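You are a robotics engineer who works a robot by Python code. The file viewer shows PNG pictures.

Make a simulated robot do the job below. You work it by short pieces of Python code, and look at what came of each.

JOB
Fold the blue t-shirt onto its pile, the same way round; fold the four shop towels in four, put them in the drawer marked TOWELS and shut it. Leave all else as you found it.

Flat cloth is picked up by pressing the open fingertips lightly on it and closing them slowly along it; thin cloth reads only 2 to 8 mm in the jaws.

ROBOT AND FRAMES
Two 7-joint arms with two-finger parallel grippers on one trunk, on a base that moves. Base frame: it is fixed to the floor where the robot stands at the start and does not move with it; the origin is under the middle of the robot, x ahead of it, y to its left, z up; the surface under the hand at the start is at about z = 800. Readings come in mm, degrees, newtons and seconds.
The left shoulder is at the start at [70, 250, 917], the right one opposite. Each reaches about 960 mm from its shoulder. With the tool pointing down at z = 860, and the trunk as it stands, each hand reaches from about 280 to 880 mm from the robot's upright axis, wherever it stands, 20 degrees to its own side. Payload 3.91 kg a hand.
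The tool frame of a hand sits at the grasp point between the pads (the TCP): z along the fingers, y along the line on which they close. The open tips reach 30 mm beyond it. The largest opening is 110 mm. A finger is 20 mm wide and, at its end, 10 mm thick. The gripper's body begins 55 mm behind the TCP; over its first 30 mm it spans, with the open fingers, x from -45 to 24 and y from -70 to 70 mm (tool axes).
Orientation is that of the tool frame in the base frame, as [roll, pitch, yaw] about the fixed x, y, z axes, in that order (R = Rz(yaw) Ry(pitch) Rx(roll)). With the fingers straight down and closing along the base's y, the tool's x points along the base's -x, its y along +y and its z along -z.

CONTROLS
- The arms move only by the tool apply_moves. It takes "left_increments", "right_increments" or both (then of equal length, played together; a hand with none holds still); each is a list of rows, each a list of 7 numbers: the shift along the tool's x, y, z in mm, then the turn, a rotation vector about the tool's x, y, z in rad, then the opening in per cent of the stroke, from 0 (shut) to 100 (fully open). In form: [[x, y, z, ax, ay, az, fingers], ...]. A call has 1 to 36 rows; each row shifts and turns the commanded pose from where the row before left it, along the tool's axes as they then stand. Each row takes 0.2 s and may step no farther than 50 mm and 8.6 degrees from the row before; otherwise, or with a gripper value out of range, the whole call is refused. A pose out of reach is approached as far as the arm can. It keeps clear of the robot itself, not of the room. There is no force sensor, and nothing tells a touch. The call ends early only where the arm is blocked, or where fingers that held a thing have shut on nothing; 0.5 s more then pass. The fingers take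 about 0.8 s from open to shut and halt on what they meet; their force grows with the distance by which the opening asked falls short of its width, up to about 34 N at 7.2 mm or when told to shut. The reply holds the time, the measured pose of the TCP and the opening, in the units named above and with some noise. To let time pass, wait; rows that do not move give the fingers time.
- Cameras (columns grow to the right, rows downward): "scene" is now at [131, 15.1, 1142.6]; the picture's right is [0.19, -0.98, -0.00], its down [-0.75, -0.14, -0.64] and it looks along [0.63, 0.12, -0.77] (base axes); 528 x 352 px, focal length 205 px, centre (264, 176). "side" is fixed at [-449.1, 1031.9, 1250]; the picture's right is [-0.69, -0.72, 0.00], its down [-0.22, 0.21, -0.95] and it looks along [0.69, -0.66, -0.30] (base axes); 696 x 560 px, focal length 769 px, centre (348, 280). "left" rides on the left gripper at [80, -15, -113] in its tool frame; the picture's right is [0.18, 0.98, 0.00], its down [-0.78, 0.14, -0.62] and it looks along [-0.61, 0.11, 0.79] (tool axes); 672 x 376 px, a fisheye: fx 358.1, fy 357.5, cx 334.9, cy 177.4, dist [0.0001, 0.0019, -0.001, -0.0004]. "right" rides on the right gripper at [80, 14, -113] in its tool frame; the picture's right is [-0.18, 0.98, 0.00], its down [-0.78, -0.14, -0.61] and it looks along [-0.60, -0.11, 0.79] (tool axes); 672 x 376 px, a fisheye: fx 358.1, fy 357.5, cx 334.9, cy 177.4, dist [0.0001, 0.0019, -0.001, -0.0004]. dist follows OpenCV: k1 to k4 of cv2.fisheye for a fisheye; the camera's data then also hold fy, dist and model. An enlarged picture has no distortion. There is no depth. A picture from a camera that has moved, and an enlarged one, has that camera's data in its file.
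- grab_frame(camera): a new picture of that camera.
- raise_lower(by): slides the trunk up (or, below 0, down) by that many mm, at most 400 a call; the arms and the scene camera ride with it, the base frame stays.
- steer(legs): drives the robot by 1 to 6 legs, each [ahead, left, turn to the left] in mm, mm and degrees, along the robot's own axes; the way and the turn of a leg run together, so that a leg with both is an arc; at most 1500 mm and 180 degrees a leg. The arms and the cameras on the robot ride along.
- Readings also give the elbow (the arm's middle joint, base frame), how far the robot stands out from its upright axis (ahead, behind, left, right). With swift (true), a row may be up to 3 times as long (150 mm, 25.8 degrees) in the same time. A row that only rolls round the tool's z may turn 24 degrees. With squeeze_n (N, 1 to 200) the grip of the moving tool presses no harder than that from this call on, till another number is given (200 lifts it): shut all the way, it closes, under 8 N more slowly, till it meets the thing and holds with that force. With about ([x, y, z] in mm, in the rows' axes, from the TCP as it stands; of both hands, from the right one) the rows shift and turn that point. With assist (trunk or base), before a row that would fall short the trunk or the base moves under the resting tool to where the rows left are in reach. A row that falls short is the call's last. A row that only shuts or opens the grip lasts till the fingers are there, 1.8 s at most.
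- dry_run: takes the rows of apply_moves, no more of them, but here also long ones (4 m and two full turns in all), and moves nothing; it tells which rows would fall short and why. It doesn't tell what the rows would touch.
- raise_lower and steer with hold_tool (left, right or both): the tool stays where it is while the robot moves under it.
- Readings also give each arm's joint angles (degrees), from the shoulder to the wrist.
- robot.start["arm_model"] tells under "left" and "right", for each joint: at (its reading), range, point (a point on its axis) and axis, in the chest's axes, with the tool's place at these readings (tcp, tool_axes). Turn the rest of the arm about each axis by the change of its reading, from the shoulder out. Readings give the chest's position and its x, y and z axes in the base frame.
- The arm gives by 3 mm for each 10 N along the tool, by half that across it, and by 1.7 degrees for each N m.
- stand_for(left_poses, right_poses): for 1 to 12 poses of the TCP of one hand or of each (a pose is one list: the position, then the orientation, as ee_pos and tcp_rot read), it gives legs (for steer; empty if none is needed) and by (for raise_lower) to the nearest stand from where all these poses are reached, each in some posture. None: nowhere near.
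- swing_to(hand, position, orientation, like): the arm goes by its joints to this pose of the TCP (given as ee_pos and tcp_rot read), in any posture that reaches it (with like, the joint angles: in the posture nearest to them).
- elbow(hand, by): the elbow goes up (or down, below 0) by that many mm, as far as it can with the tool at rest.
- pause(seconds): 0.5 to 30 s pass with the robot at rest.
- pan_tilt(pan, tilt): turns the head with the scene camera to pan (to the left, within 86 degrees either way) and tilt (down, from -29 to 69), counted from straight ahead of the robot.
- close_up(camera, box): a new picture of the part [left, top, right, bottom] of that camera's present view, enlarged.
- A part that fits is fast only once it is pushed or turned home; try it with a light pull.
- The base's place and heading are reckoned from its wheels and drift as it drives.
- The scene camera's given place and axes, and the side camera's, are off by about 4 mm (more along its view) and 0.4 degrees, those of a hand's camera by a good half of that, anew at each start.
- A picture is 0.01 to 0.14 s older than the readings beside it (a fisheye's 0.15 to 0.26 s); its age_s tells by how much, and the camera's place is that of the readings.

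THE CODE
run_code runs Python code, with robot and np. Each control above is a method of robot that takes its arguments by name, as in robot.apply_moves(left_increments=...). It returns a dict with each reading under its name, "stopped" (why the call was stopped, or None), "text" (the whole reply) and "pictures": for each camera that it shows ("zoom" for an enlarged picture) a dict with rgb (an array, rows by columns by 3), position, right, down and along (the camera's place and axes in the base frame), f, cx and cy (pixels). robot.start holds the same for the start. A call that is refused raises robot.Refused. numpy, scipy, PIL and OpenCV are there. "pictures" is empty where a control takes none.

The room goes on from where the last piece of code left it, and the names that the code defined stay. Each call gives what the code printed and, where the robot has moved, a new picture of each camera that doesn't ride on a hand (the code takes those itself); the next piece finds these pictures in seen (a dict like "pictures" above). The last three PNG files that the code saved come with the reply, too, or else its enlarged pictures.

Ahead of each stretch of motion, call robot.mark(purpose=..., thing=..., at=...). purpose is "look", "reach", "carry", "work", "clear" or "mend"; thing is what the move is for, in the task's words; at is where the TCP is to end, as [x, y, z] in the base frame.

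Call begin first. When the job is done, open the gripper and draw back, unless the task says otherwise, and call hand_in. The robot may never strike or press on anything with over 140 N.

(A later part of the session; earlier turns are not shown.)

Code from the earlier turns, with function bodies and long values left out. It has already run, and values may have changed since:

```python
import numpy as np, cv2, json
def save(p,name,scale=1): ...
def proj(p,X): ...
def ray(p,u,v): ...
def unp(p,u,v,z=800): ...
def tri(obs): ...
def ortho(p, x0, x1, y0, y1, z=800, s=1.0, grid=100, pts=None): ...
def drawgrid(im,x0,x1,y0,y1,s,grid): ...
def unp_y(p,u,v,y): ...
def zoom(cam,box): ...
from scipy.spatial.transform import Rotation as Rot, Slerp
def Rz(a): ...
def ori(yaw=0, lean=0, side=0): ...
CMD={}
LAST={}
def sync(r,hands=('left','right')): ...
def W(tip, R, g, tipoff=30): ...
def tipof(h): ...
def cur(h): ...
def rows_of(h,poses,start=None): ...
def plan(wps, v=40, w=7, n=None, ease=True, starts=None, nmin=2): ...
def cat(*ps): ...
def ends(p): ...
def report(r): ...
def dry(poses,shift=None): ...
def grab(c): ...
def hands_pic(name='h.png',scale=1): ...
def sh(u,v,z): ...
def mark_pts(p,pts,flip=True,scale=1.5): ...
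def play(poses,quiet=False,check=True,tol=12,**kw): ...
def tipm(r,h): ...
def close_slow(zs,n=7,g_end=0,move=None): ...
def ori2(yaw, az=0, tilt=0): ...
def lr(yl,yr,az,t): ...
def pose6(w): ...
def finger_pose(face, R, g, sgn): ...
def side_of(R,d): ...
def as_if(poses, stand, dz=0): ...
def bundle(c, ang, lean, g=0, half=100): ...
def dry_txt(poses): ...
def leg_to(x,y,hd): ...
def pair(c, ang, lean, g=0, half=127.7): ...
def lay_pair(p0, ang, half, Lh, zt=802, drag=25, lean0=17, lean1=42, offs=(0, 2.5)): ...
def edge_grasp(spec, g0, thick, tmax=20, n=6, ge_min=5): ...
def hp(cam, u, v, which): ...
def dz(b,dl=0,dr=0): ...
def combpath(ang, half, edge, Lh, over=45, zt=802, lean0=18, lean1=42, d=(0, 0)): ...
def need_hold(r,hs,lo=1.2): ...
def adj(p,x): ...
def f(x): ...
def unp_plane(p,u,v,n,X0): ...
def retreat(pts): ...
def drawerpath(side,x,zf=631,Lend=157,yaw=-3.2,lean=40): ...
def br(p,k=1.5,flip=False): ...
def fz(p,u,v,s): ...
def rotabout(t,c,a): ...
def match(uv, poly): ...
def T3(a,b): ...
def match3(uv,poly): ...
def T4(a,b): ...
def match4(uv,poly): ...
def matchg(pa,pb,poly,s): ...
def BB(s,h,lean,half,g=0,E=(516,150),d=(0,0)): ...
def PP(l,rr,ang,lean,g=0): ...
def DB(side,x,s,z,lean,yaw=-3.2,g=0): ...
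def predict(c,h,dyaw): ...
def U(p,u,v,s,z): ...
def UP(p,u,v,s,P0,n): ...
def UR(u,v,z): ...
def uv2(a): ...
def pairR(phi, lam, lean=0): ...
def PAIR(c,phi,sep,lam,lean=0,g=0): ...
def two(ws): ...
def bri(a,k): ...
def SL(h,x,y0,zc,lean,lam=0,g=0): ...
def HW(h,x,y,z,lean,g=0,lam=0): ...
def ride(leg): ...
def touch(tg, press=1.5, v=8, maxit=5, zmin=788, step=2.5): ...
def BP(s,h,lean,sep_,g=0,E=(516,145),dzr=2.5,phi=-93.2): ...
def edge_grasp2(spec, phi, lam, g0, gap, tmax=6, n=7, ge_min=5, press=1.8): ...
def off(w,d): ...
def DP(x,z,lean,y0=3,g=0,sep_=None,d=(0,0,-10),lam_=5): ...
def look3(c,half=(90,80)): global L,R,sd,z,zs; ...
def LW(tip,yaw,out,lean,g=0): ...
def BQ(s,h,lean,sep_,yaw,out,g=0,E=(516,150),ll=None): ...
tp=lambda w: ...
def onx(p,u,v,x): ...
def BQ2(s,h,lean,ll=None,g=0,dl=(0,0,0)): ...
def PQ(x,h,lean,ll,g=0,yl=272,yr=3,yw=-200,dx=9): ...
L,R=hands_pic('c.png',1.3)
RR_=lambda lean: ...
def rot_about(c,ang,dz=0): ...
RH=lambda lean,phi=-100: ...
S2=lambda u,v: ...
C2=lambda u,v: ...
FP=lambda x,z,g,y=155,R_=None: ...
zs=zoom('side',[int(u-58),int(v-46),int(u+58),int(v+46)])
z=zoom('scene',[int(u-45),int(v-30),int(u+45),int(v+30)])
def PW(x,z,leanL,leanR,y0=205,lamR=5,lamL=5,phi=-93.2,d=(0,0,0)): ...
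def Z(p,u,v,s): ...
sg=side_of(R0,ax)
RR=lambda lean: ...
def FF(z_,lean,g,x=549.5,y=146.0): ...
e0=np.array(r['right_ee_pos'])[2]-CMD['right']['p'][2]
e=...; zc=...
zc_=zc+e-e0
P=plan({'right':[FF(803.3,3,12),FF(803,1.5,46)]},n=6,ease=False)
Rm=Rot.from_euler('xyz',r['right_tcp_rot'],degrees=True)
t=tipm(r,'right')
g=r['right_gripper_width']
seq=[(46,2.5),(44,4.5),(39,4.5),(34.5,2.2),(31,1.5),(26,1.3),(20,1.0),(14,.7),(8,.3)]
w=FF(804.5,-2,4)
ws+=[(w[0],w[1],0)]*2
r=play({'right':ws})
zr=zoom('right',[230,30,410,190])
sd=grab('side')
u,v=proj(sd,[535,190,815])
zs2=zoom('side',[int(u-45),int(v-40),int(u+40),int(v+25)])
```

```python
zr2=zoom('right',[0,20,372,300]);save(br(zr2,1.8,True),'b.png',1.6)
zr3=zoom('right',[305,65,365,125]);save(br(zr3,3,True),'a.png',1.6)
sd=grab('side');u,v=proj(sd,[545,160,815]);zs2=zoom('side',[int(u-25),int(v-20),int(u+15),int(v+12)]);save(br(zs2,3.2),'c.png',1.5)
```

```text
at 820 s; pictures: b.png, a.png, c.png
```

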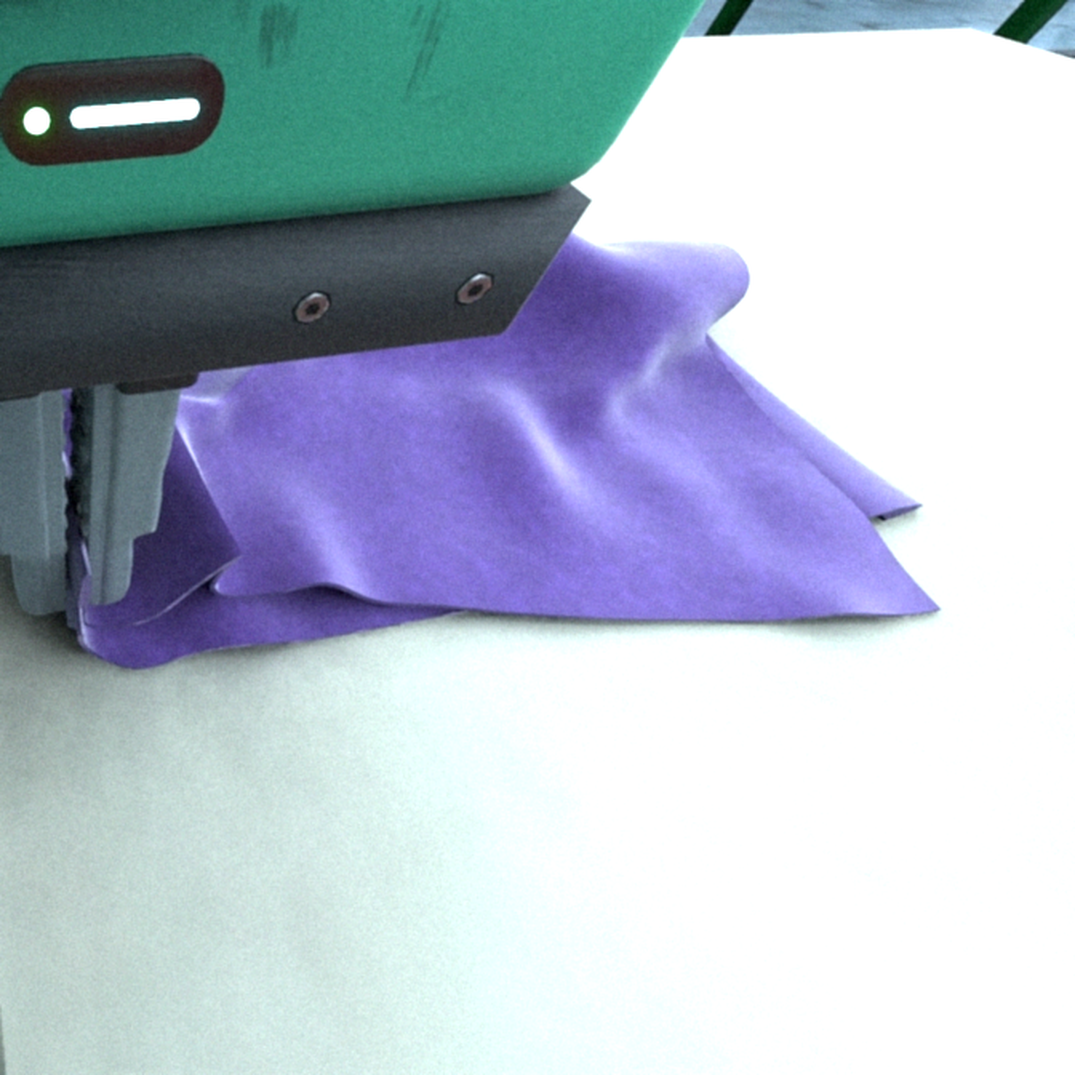

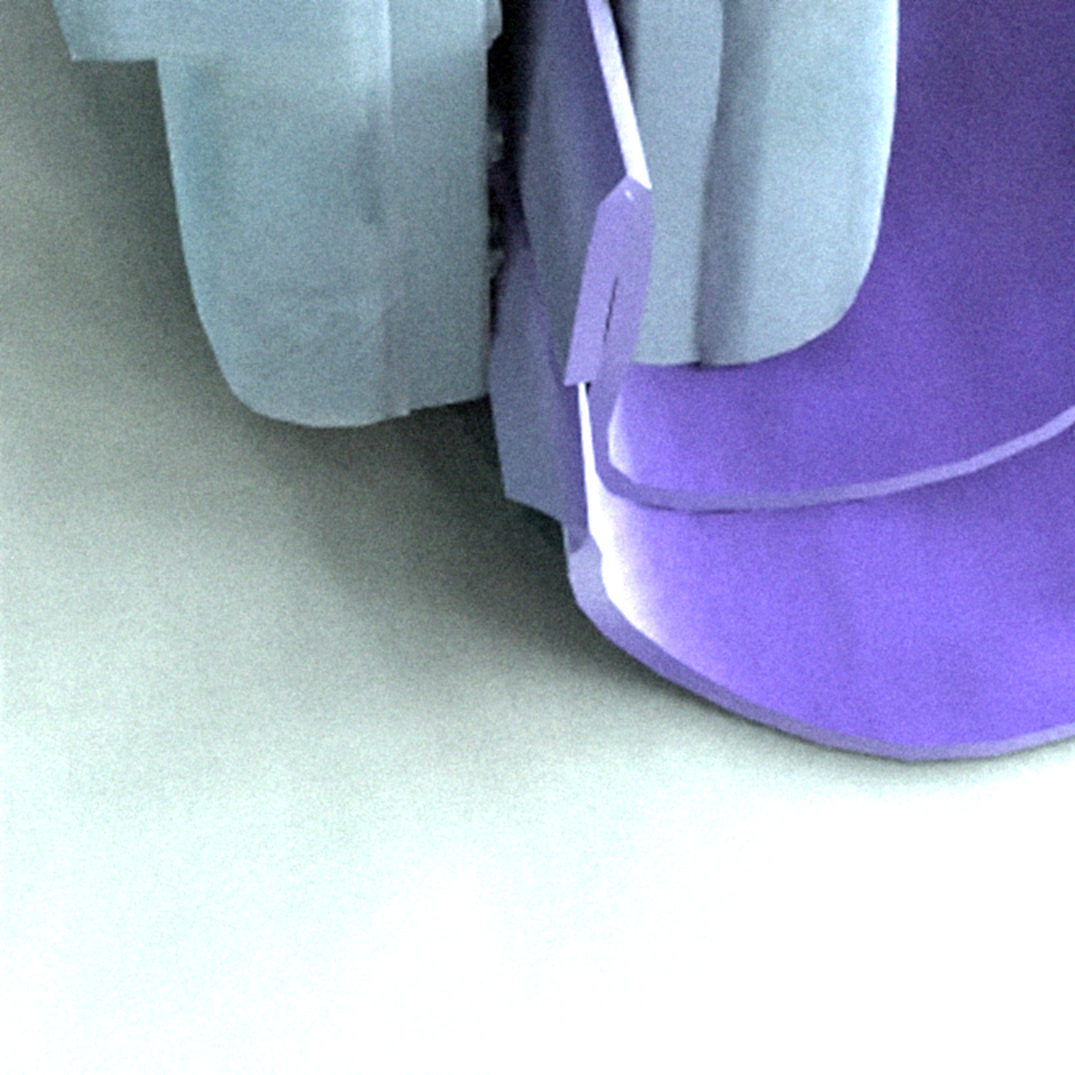

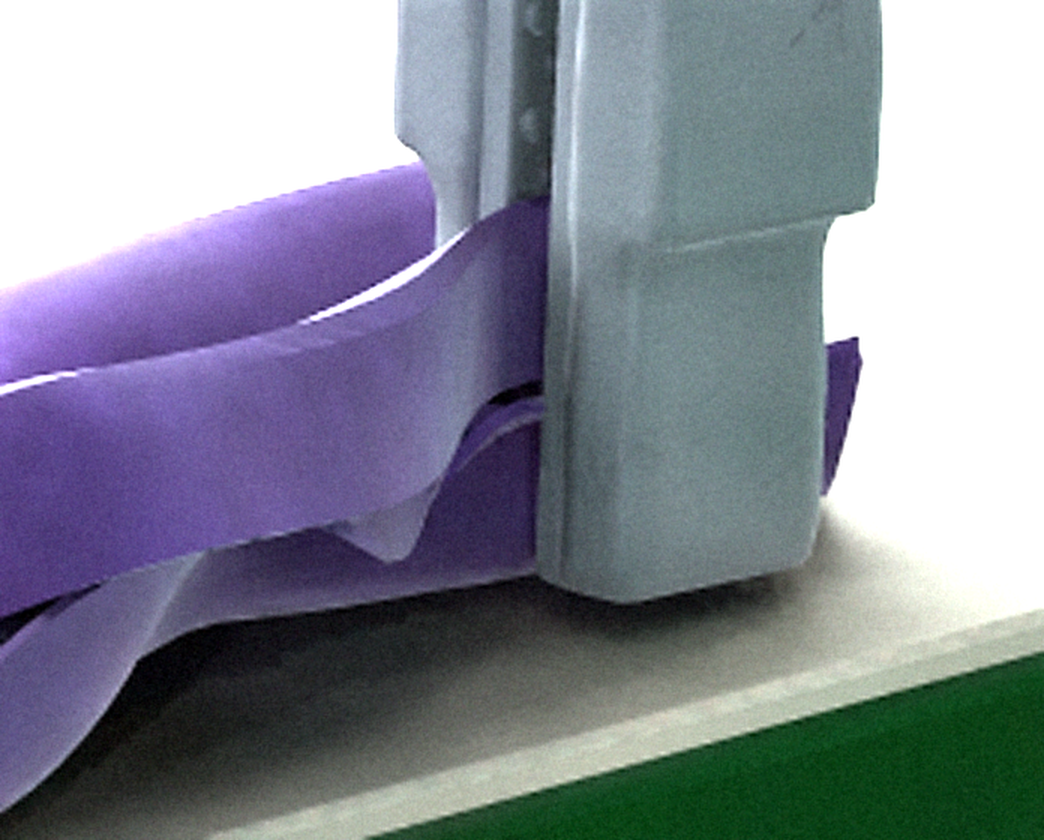

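```python
print('B',U(zr2,940,608,1.6,803),'A',U(zr2,921,506,1.6,804),'cross',U(zr2,465,611,1.6,802),'hem at loop',U(zr2,707,336,1.6,805),'L low',U(zr2,140,668,1.6,803))
zc1=tri([Z(zr3,590,545,1.6),(zs2,860/1.5,338/1.5)]);print(zc1)
print(np.array(proj(zs2,tipm(LAST,'right')))*1.5)
```

```text
B [758.6  95.6 803. ] A [788.2 122.2 804. ] cross [639.2 122.1 802. ] hem at loop [793.9 200.9 805. ] L low [555.3 125.2 803. ]
(array([545.64571981, 131.49839268, 820.78819073]), [5.327405759600086, 5.32740575959994])
[746.91078786 600.78300105]
at 820 s; pictures: none, as the robot has not moved
```

```python
sep=108
pts=[(541,830,-2,212,(3,0,-3)),(528,890,-4,213,(0,0,-6)),(508,965,-5,214,(0,0,-8)),(485,1030,-4,215,(0,0,-8)),(462,1052,-2,215,(0,0,-8)),(435,1030,2,215,(0,0,-8)),(400,975,7,215,(0,0,-8))]
ws=[DP(x,z_,l,y_,d=d_) for (x,z_,l,y_,d_) in pts]
P=plan(two(ws),v=24,w=6)
print(len(P['left']),dry_txt(P))
robot.mark(purpose='carry',thing='purple shop towel',at=[float(v) for v in ws[-1][1][0]])
r=play(P)
look3(np.array([400,205,830]),half=(120,130))
```

```text
17 every row is in reach
left tip [403.7 267.9 974.3] err [ 0.7  1.  -0.7] rot err 0.1 w 3.0 q [67, 45, -76, 137, 84, -94, -1] elb [417, 651, 1137]
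right tip [396.6 161.7 966. ] err [-0.5  2.7 -1. ] rot err 0.3 w 3.5 q [71, 17, -84, 123, 80, -94, 15] elb [467, -221, 1125]
at 826 s; pictures: scene, side, a.png, b.png, c.png
```

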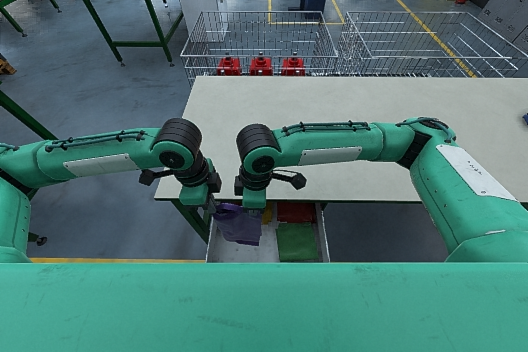

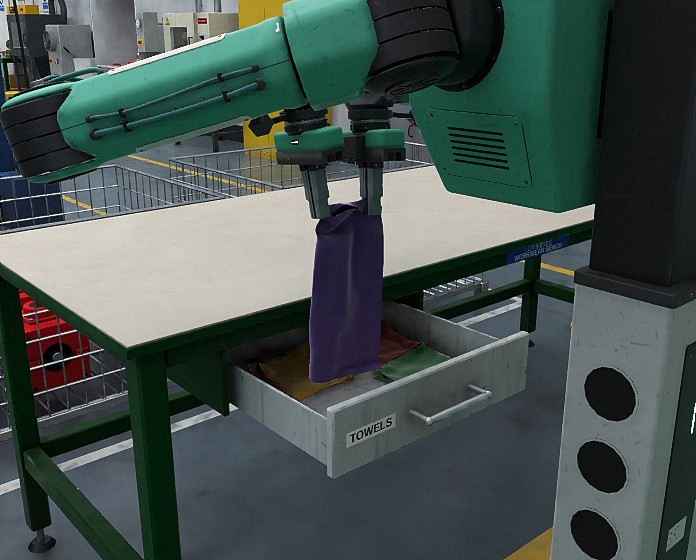

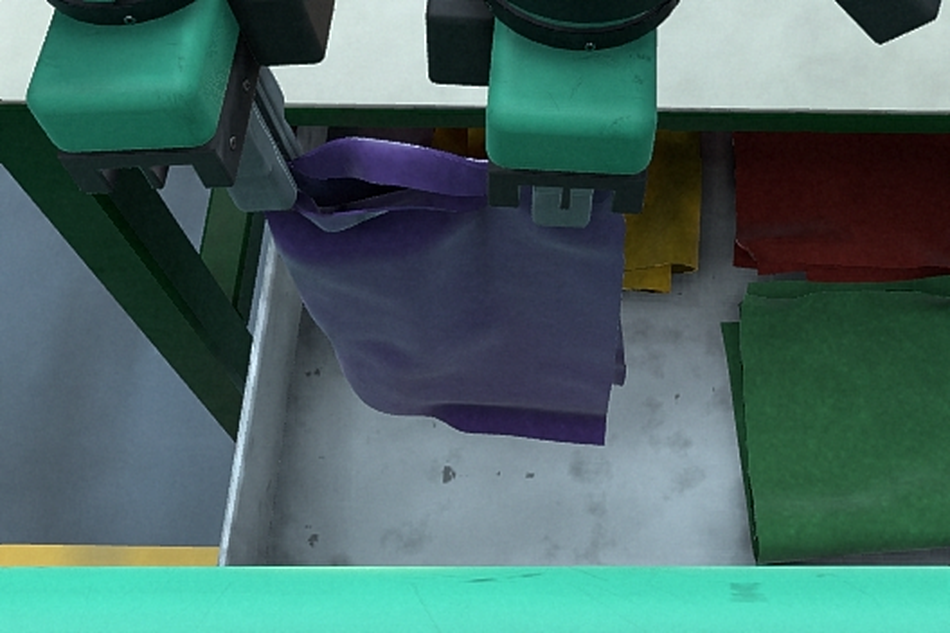

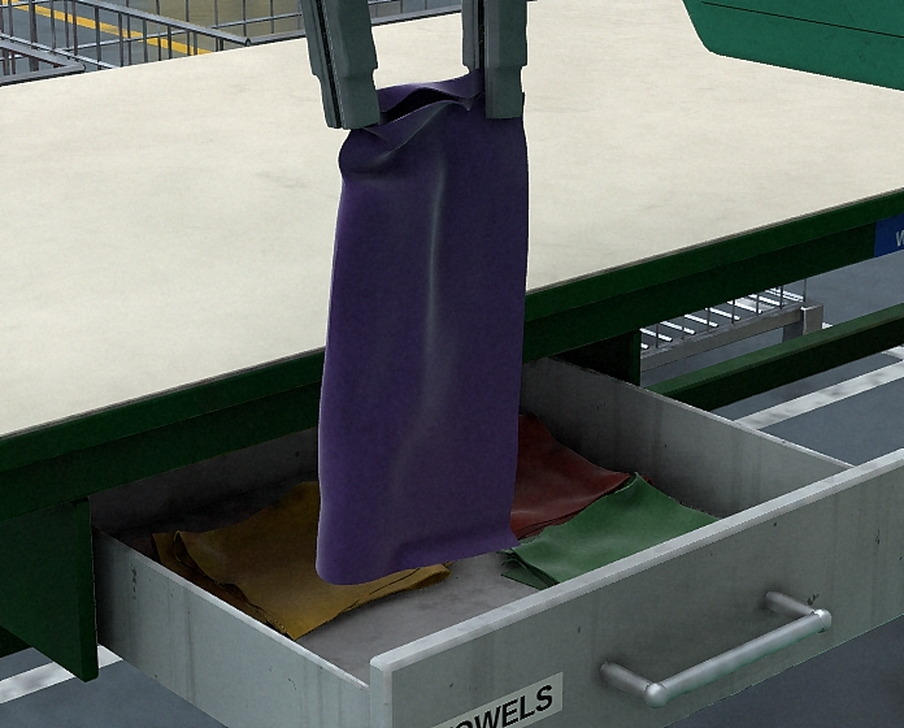

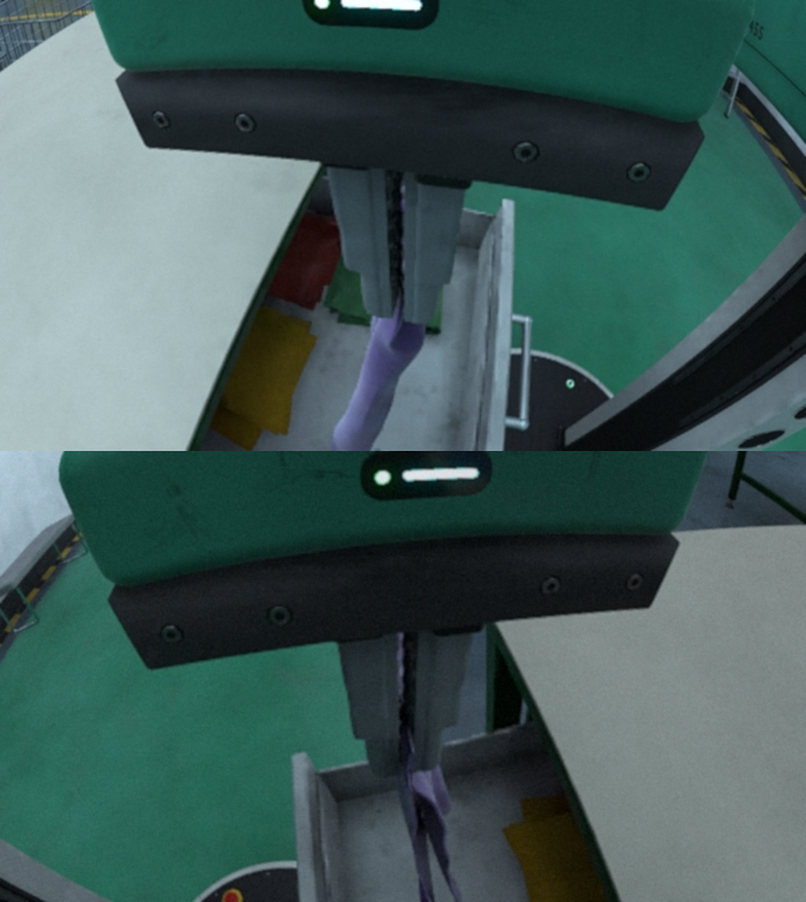

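```python
for h in ('left','right'):
    t=tipm(LAST,h);print(h,t.round(0),np.array(proj(zs,t))*1.3)
zr=zoom('right',[270,0,390,110]);save(br(zr,2.4,True),'a.png',1.4)
S=grab('scene');u,v=proj(S,[400,205,720]);z2=zoom('scene',[int(u-33),int(v-22),int(u+33),int(v+22)]);save(br(z2,1.9),'b.png',2)
bias=np.array([350-proj(zs,tipm(LAST,'left'))[0]*1.3,128-proj(zs,tipm(LAST,'left'))[1]*1.3]);print(bias)
for nm,a,b in [('A',(604,445),(519,546)),('A bend',(606,414),(511,520)),('fold bottom',(365,405),(318,572))]:
    print(nm,tri([(z,a[0]/1.8,a[1]/1.8),(zs,(b[0]-bias[0])/1.3,(b[1]-bias[1])/1.3)]))
for zz in (690,700,710,720,730): print(unp(z,623/1.8,385/1.8,zz).round(0))
```

```text
left [404. 268. 974.] [366.87339946 140.70673958]
right [397. 162. 966.] [512.27656247 127.06156467]
[-16.87339946 -12.70673958]
A (array([380.19188514, 152.11159806, 696.60823735]), [0.9120735090441312, 0.9120735090442115])
A bend (array([390.99768179, 149.74999011, 710.03380387]), [0.18674553238948752, 0.18674553238980543])
fold bottom (array([410.312016  , 278.57516789, 706.86904915]), [9.202368455747171, 9.202368455747008])
[412. 141. 690.]
[409. 141. 700.]
[405. 141. 710.]
[402. 141. 720.]
[399. 141. 730.]
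at 826 s; pictures: a.png, b.png
```

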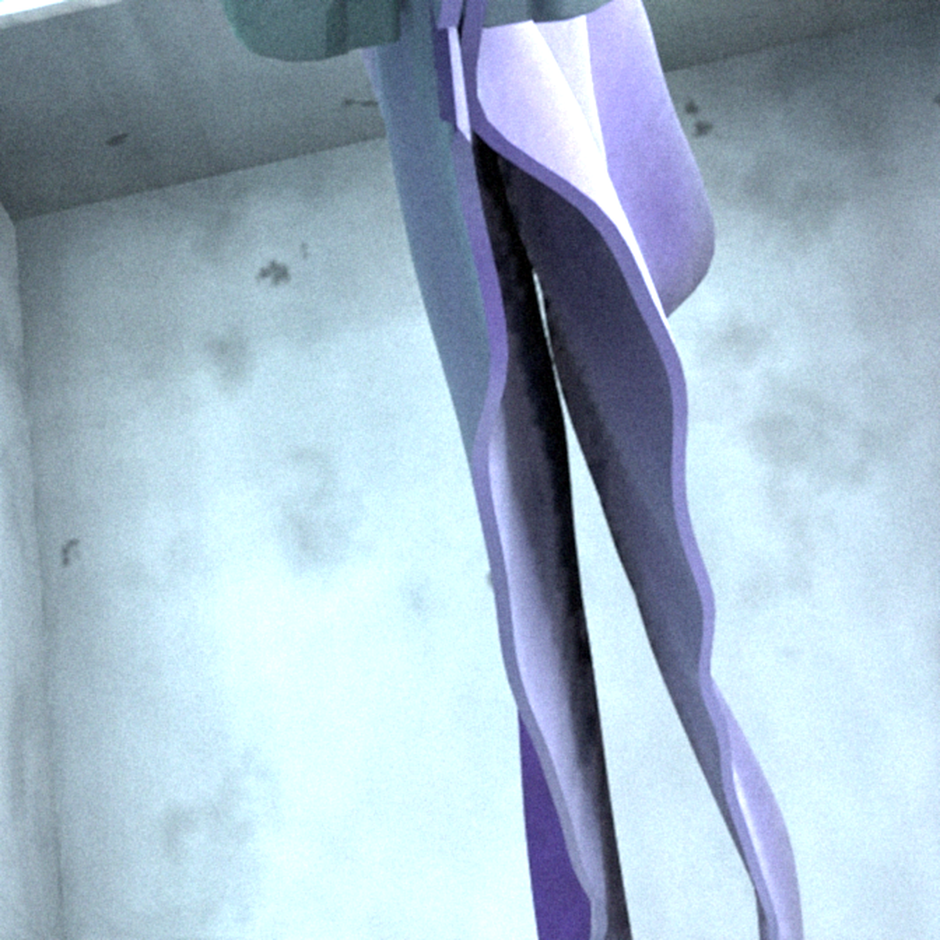

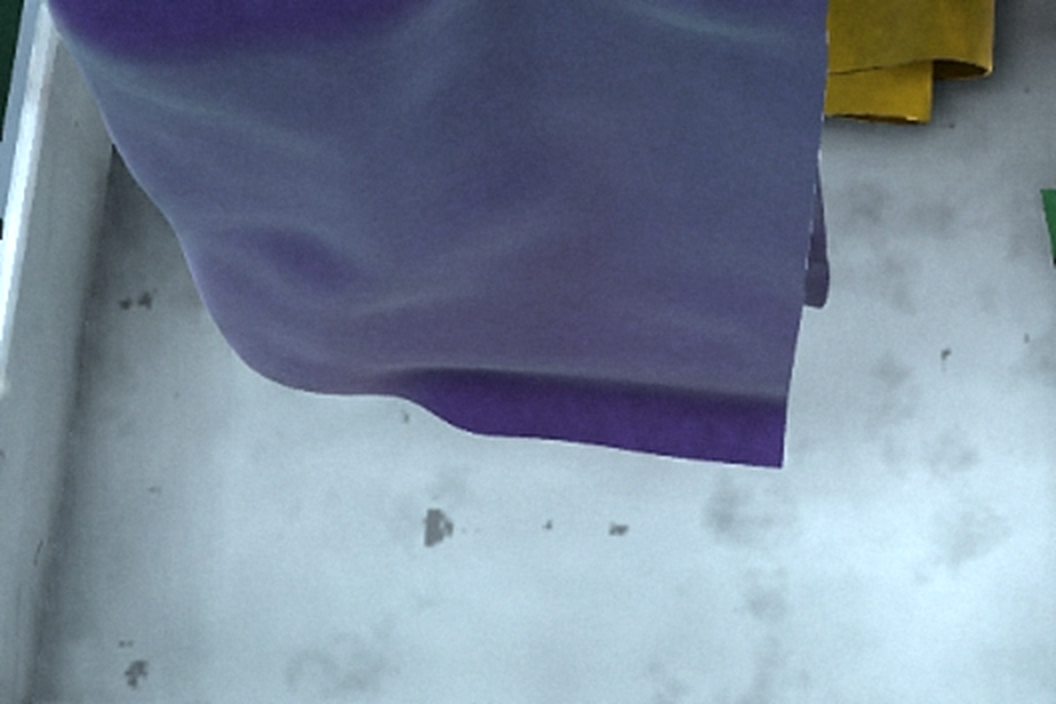

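```python
dd=(0,0,-7);Y0=212
rows=[(385,968,9),(358,954,14),(331,939,19),(312,925,22),(305,914,22),(310,907,21),(337,895,15),(369,877,7),(397,856,-1),(421,832,-9),(442,808,-16),(460,785,-22),(476,763,-28),(488,746,-33),(495,735,-36),(498,730,-37)]
ws=[DP(x,z_+3,l,Y0,d=dd) for (x,z_,l) in rows]
P=two(ws)
print(dry_txt(P), max(np.linalg.norm(np.array(rows_of(h,P[h]))[:,:3],axis=1).max() for h in P),max(np.degrees(np.linalg.norm(np.array(rows_of(h,P[h]))[:,3:6],axis=1)).max() for h in P))
robot.mark(purpose='work',thing='purple shop towel',at=[float(v) for v in ws[-1][1][0]])
r=play(P)
look3(np.array([410,205,670]),half=(110,100))
```

```text
every row is in reach 32.82684685268964 8.000000000000005
left tip [501.3 258.4 732.3] err [ 0.3  0.  -0.7] rot err 0.2 w 3.0 q [43, 42, -98, 118, 0, -71, 6] elb [349, 639, 1018]
right tip [494.6 152.9 725.1] err [-0.3  2.3 -0.9] rot err 0.2 w 3.2 q [56, 15, -113, 106, 10, -81, 23] elb [420, -204, 1023]
at 829 s; pictures: scene, side, a.png, b.png, c.png
```

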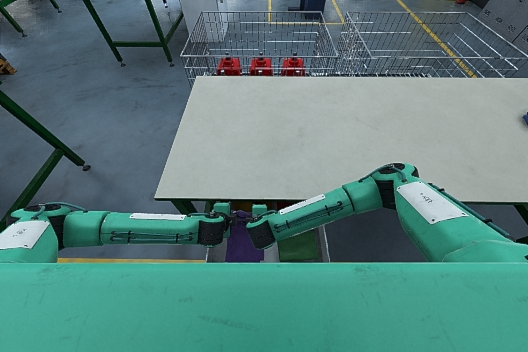

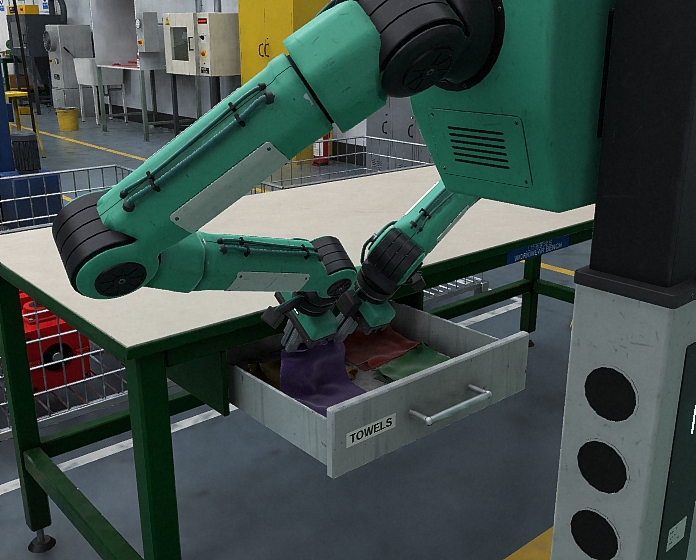

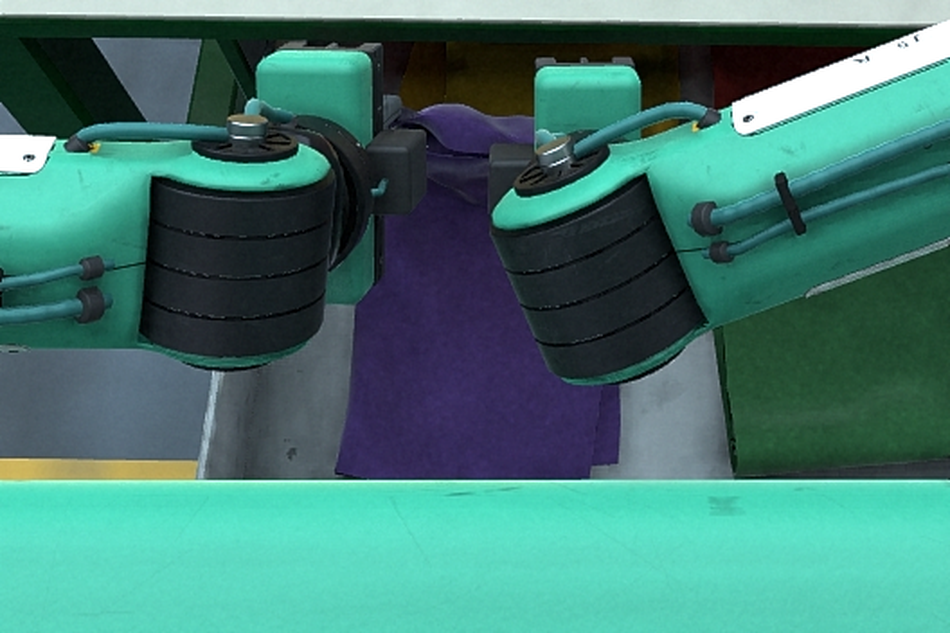

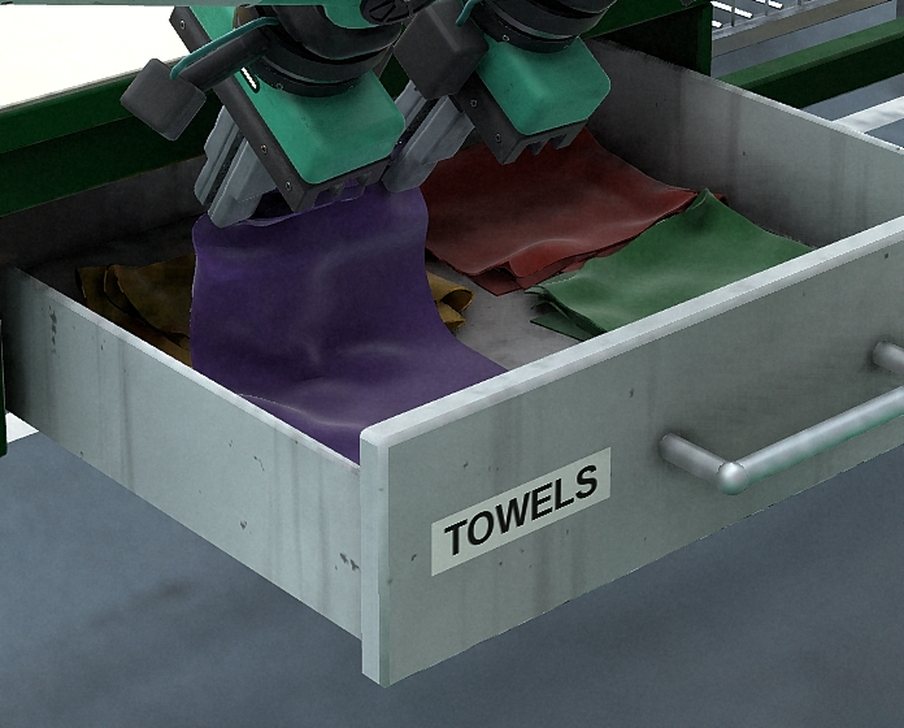

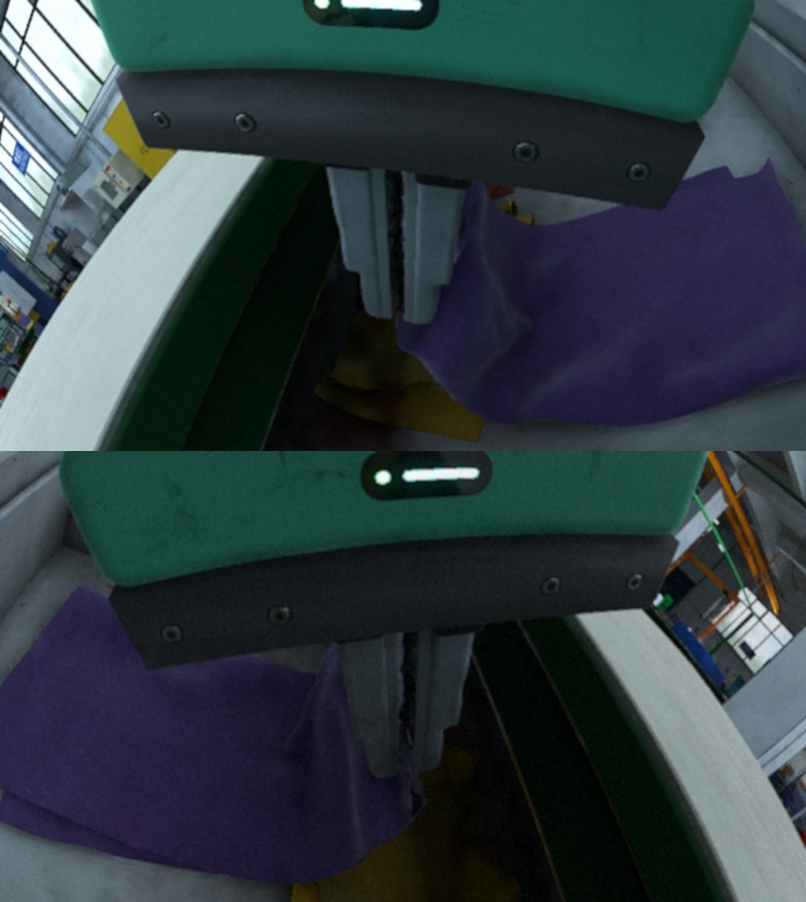

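```python
print('B',unp(z,619/1.8,463/1.8,625).round(0),U(L,726,166,1.2,625))
print('A',tri([Z(L,769,158,1.2),(z,590/1.8,482/1.8)]),U(L,769,158,1.2,632))
print('fold corner',tri([Z(R,78,588-451,1.2),(z,336/1.8,474/1.8)]))
print('open edge',U(R,150,862-451,1.2,627),U(R,20,826-451,1.2,626),'fold edge',U(L,640,424,1.2,630),unp(z,353/1.8,330/1.8,630).round(0))
zl=zoom('left',[0,120,160,290]);save(br(zl,2.6,True),'a.png',1.3)
zr=zoom('right',[520,40,672,290]);save(br(zr,2.8,True),'b.png',1.3)
```

```text
B [343. 135. 625.] [338.7 140.6 625. ]
A (array([322.86630536, 156.12626881, 638.97911821]), [10.029386720364801, 10.029386720364856]) [311.9 156.3 632. ]
fold corner (array([340.45126743, 282.36037095, 647.3662559 ]), [0.30779627997914905, 0.3077962799792062])
open edge [416.1 137.7 627. ] [352.  141.8 626. ] fold edge [435.9 286.8 630. ] [419. 280. 630.]
at 829 s; pictures: a.png, b.png
```

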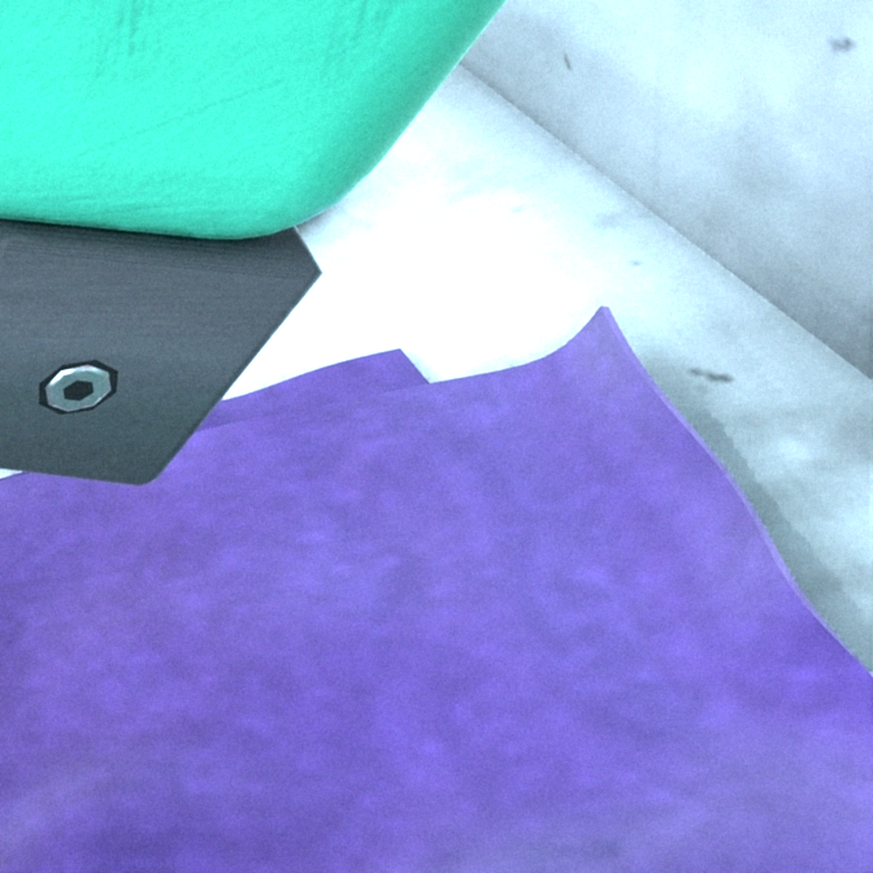

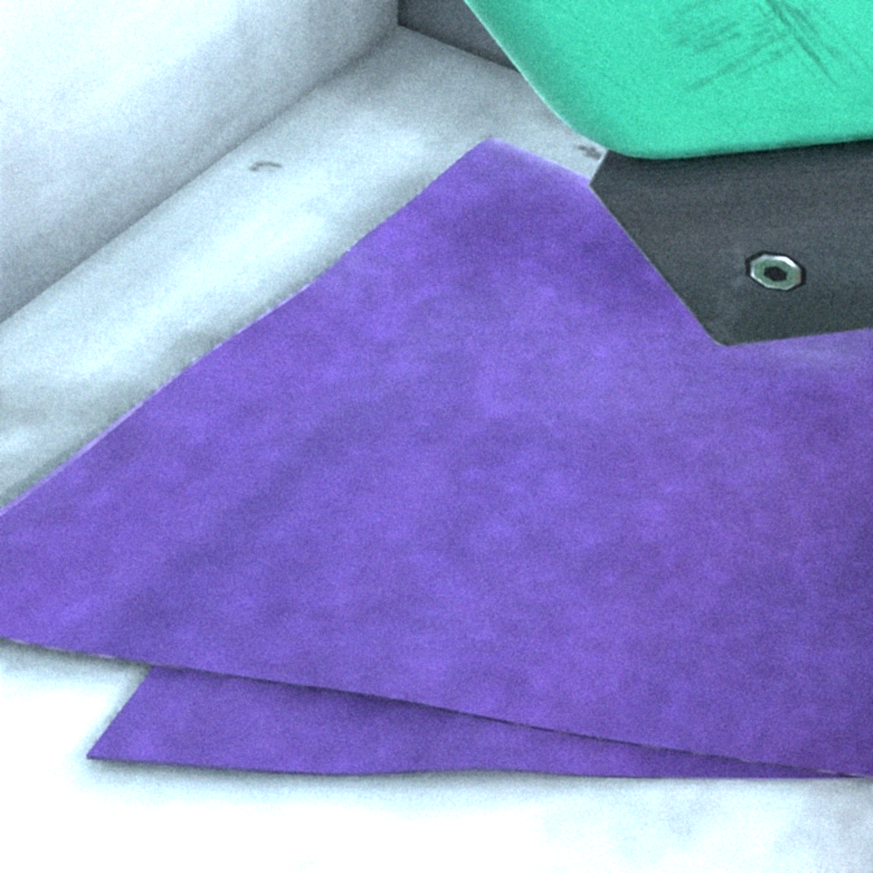

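```python
pts=[(470,724,-34,212,(2,0,-6)),(430,710,-25,213,(5,0,-4)),(395,692,-15,214,(8,0,-3)),(369,674,-8,215,(10,0,-3)),(351,655,-2,215,(10,0,-3))]
ws=[DP(x,z_,l,y_,d=d_) for (x,z_,l,y_,d_) in pts]
P=plan(two(ws),v=17,w=5)
print(len(P['left']),dry_txt(P))
robot.mark(purpose='work',thing='purple shop towel',at=[float(v) for v in ws[-1][1][0]])
r=play(P)
zl=zoom('left',[200,20,600,280]);save(br(zl,2.4,True),'a.png',1.6)
zr=zoom('right',[80,0,470,260]);save(br(zr,2.8,True),'b.png',1.6)
sd=grab('side');u,v=proj(sd,[410,205,670]);zs=zoom('side',[int(u-90),int(v-80),int(u+90),int(v+60)]);save(br(zs,1.8),'c.png',1.4)
```

```text
11 every row is in reach
left tip [354.5 268.9 654.5] err [ 0.5 -0.6 -0.6] rot err 0.4 w 3.0 q [39, 42, -100, 116, 32, -67, -2] elb [336, 637, 1004]
right tip [357.4 163.7 650.4] err [-0.6  2.  -1.6] rot err 0.2 w 3.2 q [49, 15, -110, 103, 39, -70, 13] elb [390, -205, 985]
at 833 s; pictures: scene, side, a.png, b.png, c.png
```

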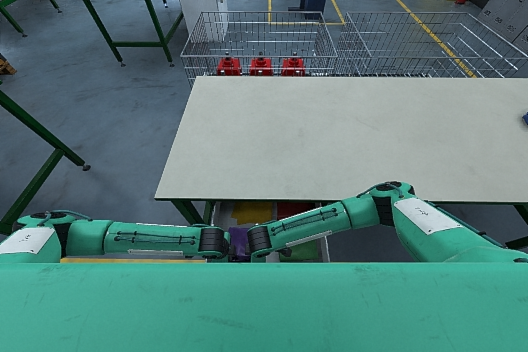

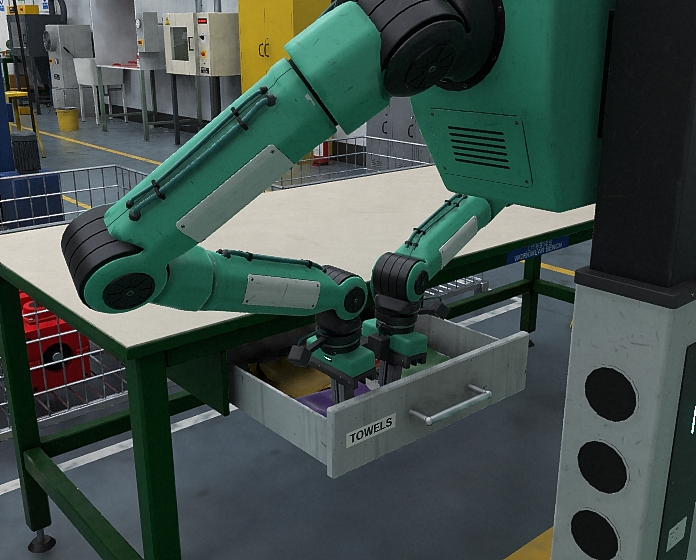

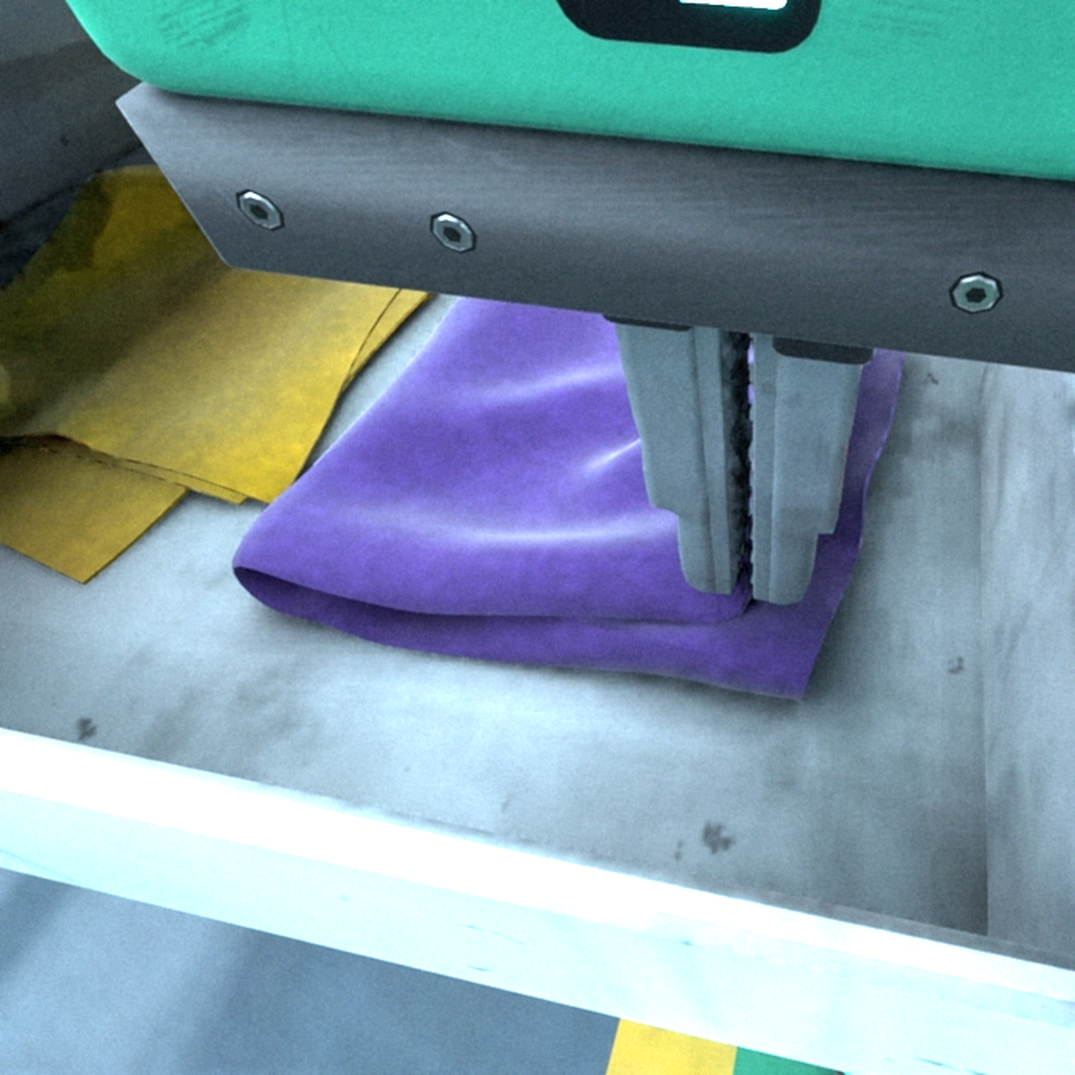

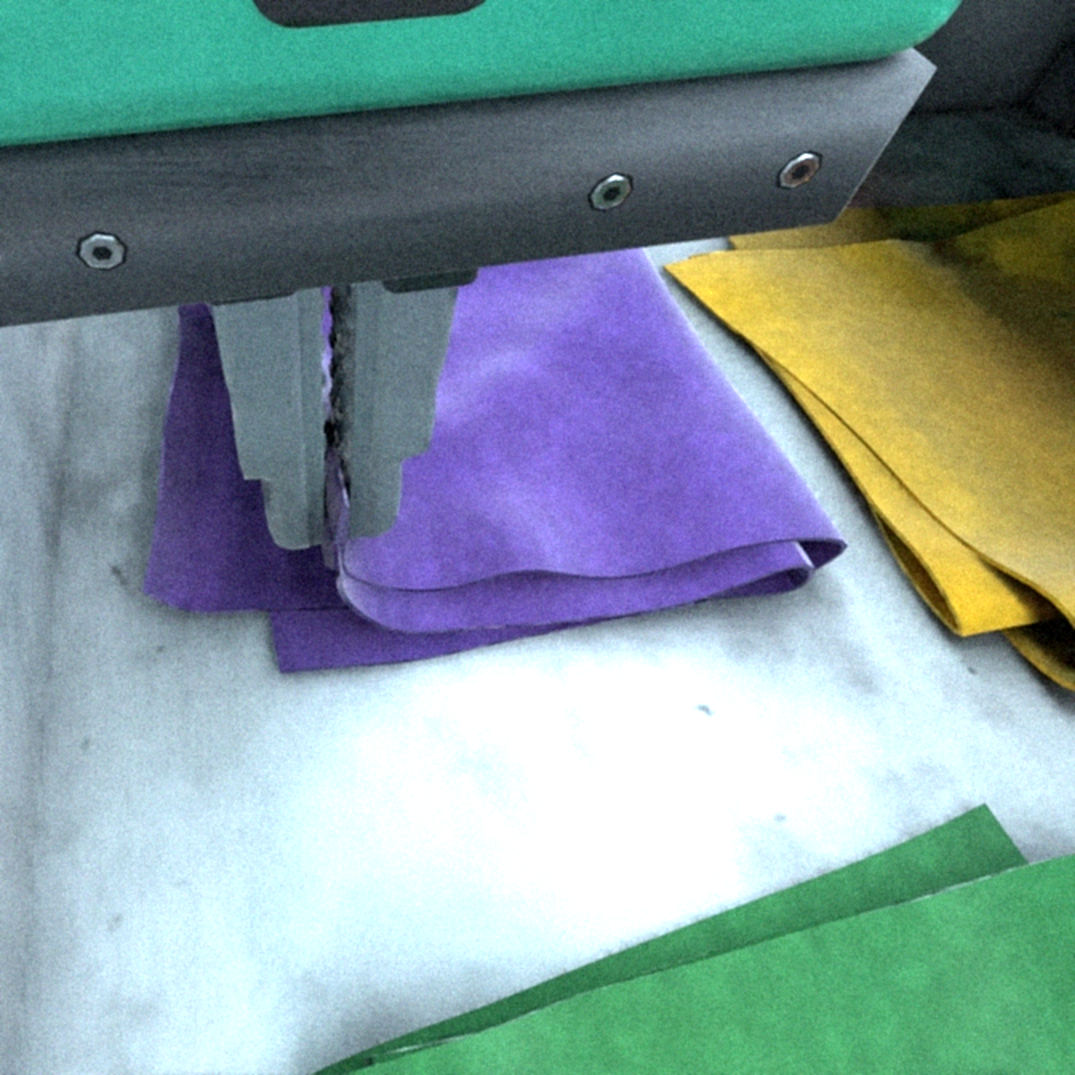

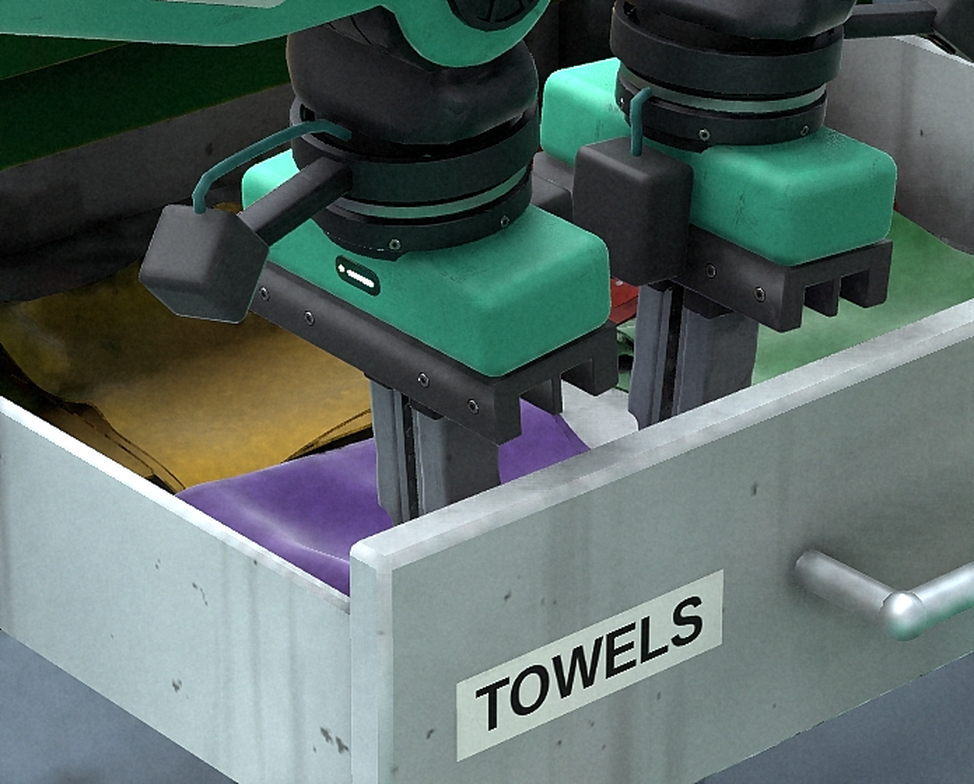

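```python
d_=(10,0,0)
ws=[DP(343,657,2,215,g=22,d=d_),DP(330,661,4,215,g=22,d=d_),DP(324,672,4,215,g=22,d=d_),DP(322,715,2,215,g=24,sep_=118,d=(6,0,0)),DP(316,775,-2,215,g=24,sep_=150,d=(0,0,0))]
Pa=plan(two(ws[:1]),n=3,ease=False)
Pb=plan(two(ws[1:]),v=20,w=5,starts=ends(Pa))
P=cat(Pa,Pb);print(len(P['left']),dry_txt(P))
robot.mark(purpose='clear',thing='purple shop towel',at=[float(v) for v in ws[-1][1][0]])
r=play(P)
zl=zoom('left',[240,0,560,240]);save(br(zl,2.2,True),'a.png',1.6)
zr=zoom('right',[110,0,430,240]);save(br(zr,2.6,True),'b.png',1.6)
sd=grab('side');u,v=proj(sd,[430,160,670]);zs=zoom('side',[int(u-130),int(v-90),int(u+130),int(v+80)]);save(br(zs,1.8),'c.png',1.6)
```

```text
12 every row is in reach
left tip [320.7 292.8 774.2] err [ 0.6  0.4 -0.8] rot err 0.4 w 21.9 q [44, 50, -99, 136, 35, -78, 2] elb [332, 679, 1051]
right tip [310.9 145.9 774.3] err [-0.8  3.  -0.7] rot err 0.2 w 22.4 q [54, 18, -107, 124, 43, -84, 23] elb [409, -227, 1019]
at 836 s; pictures: scene, side, a.png, b.png, c.png
```

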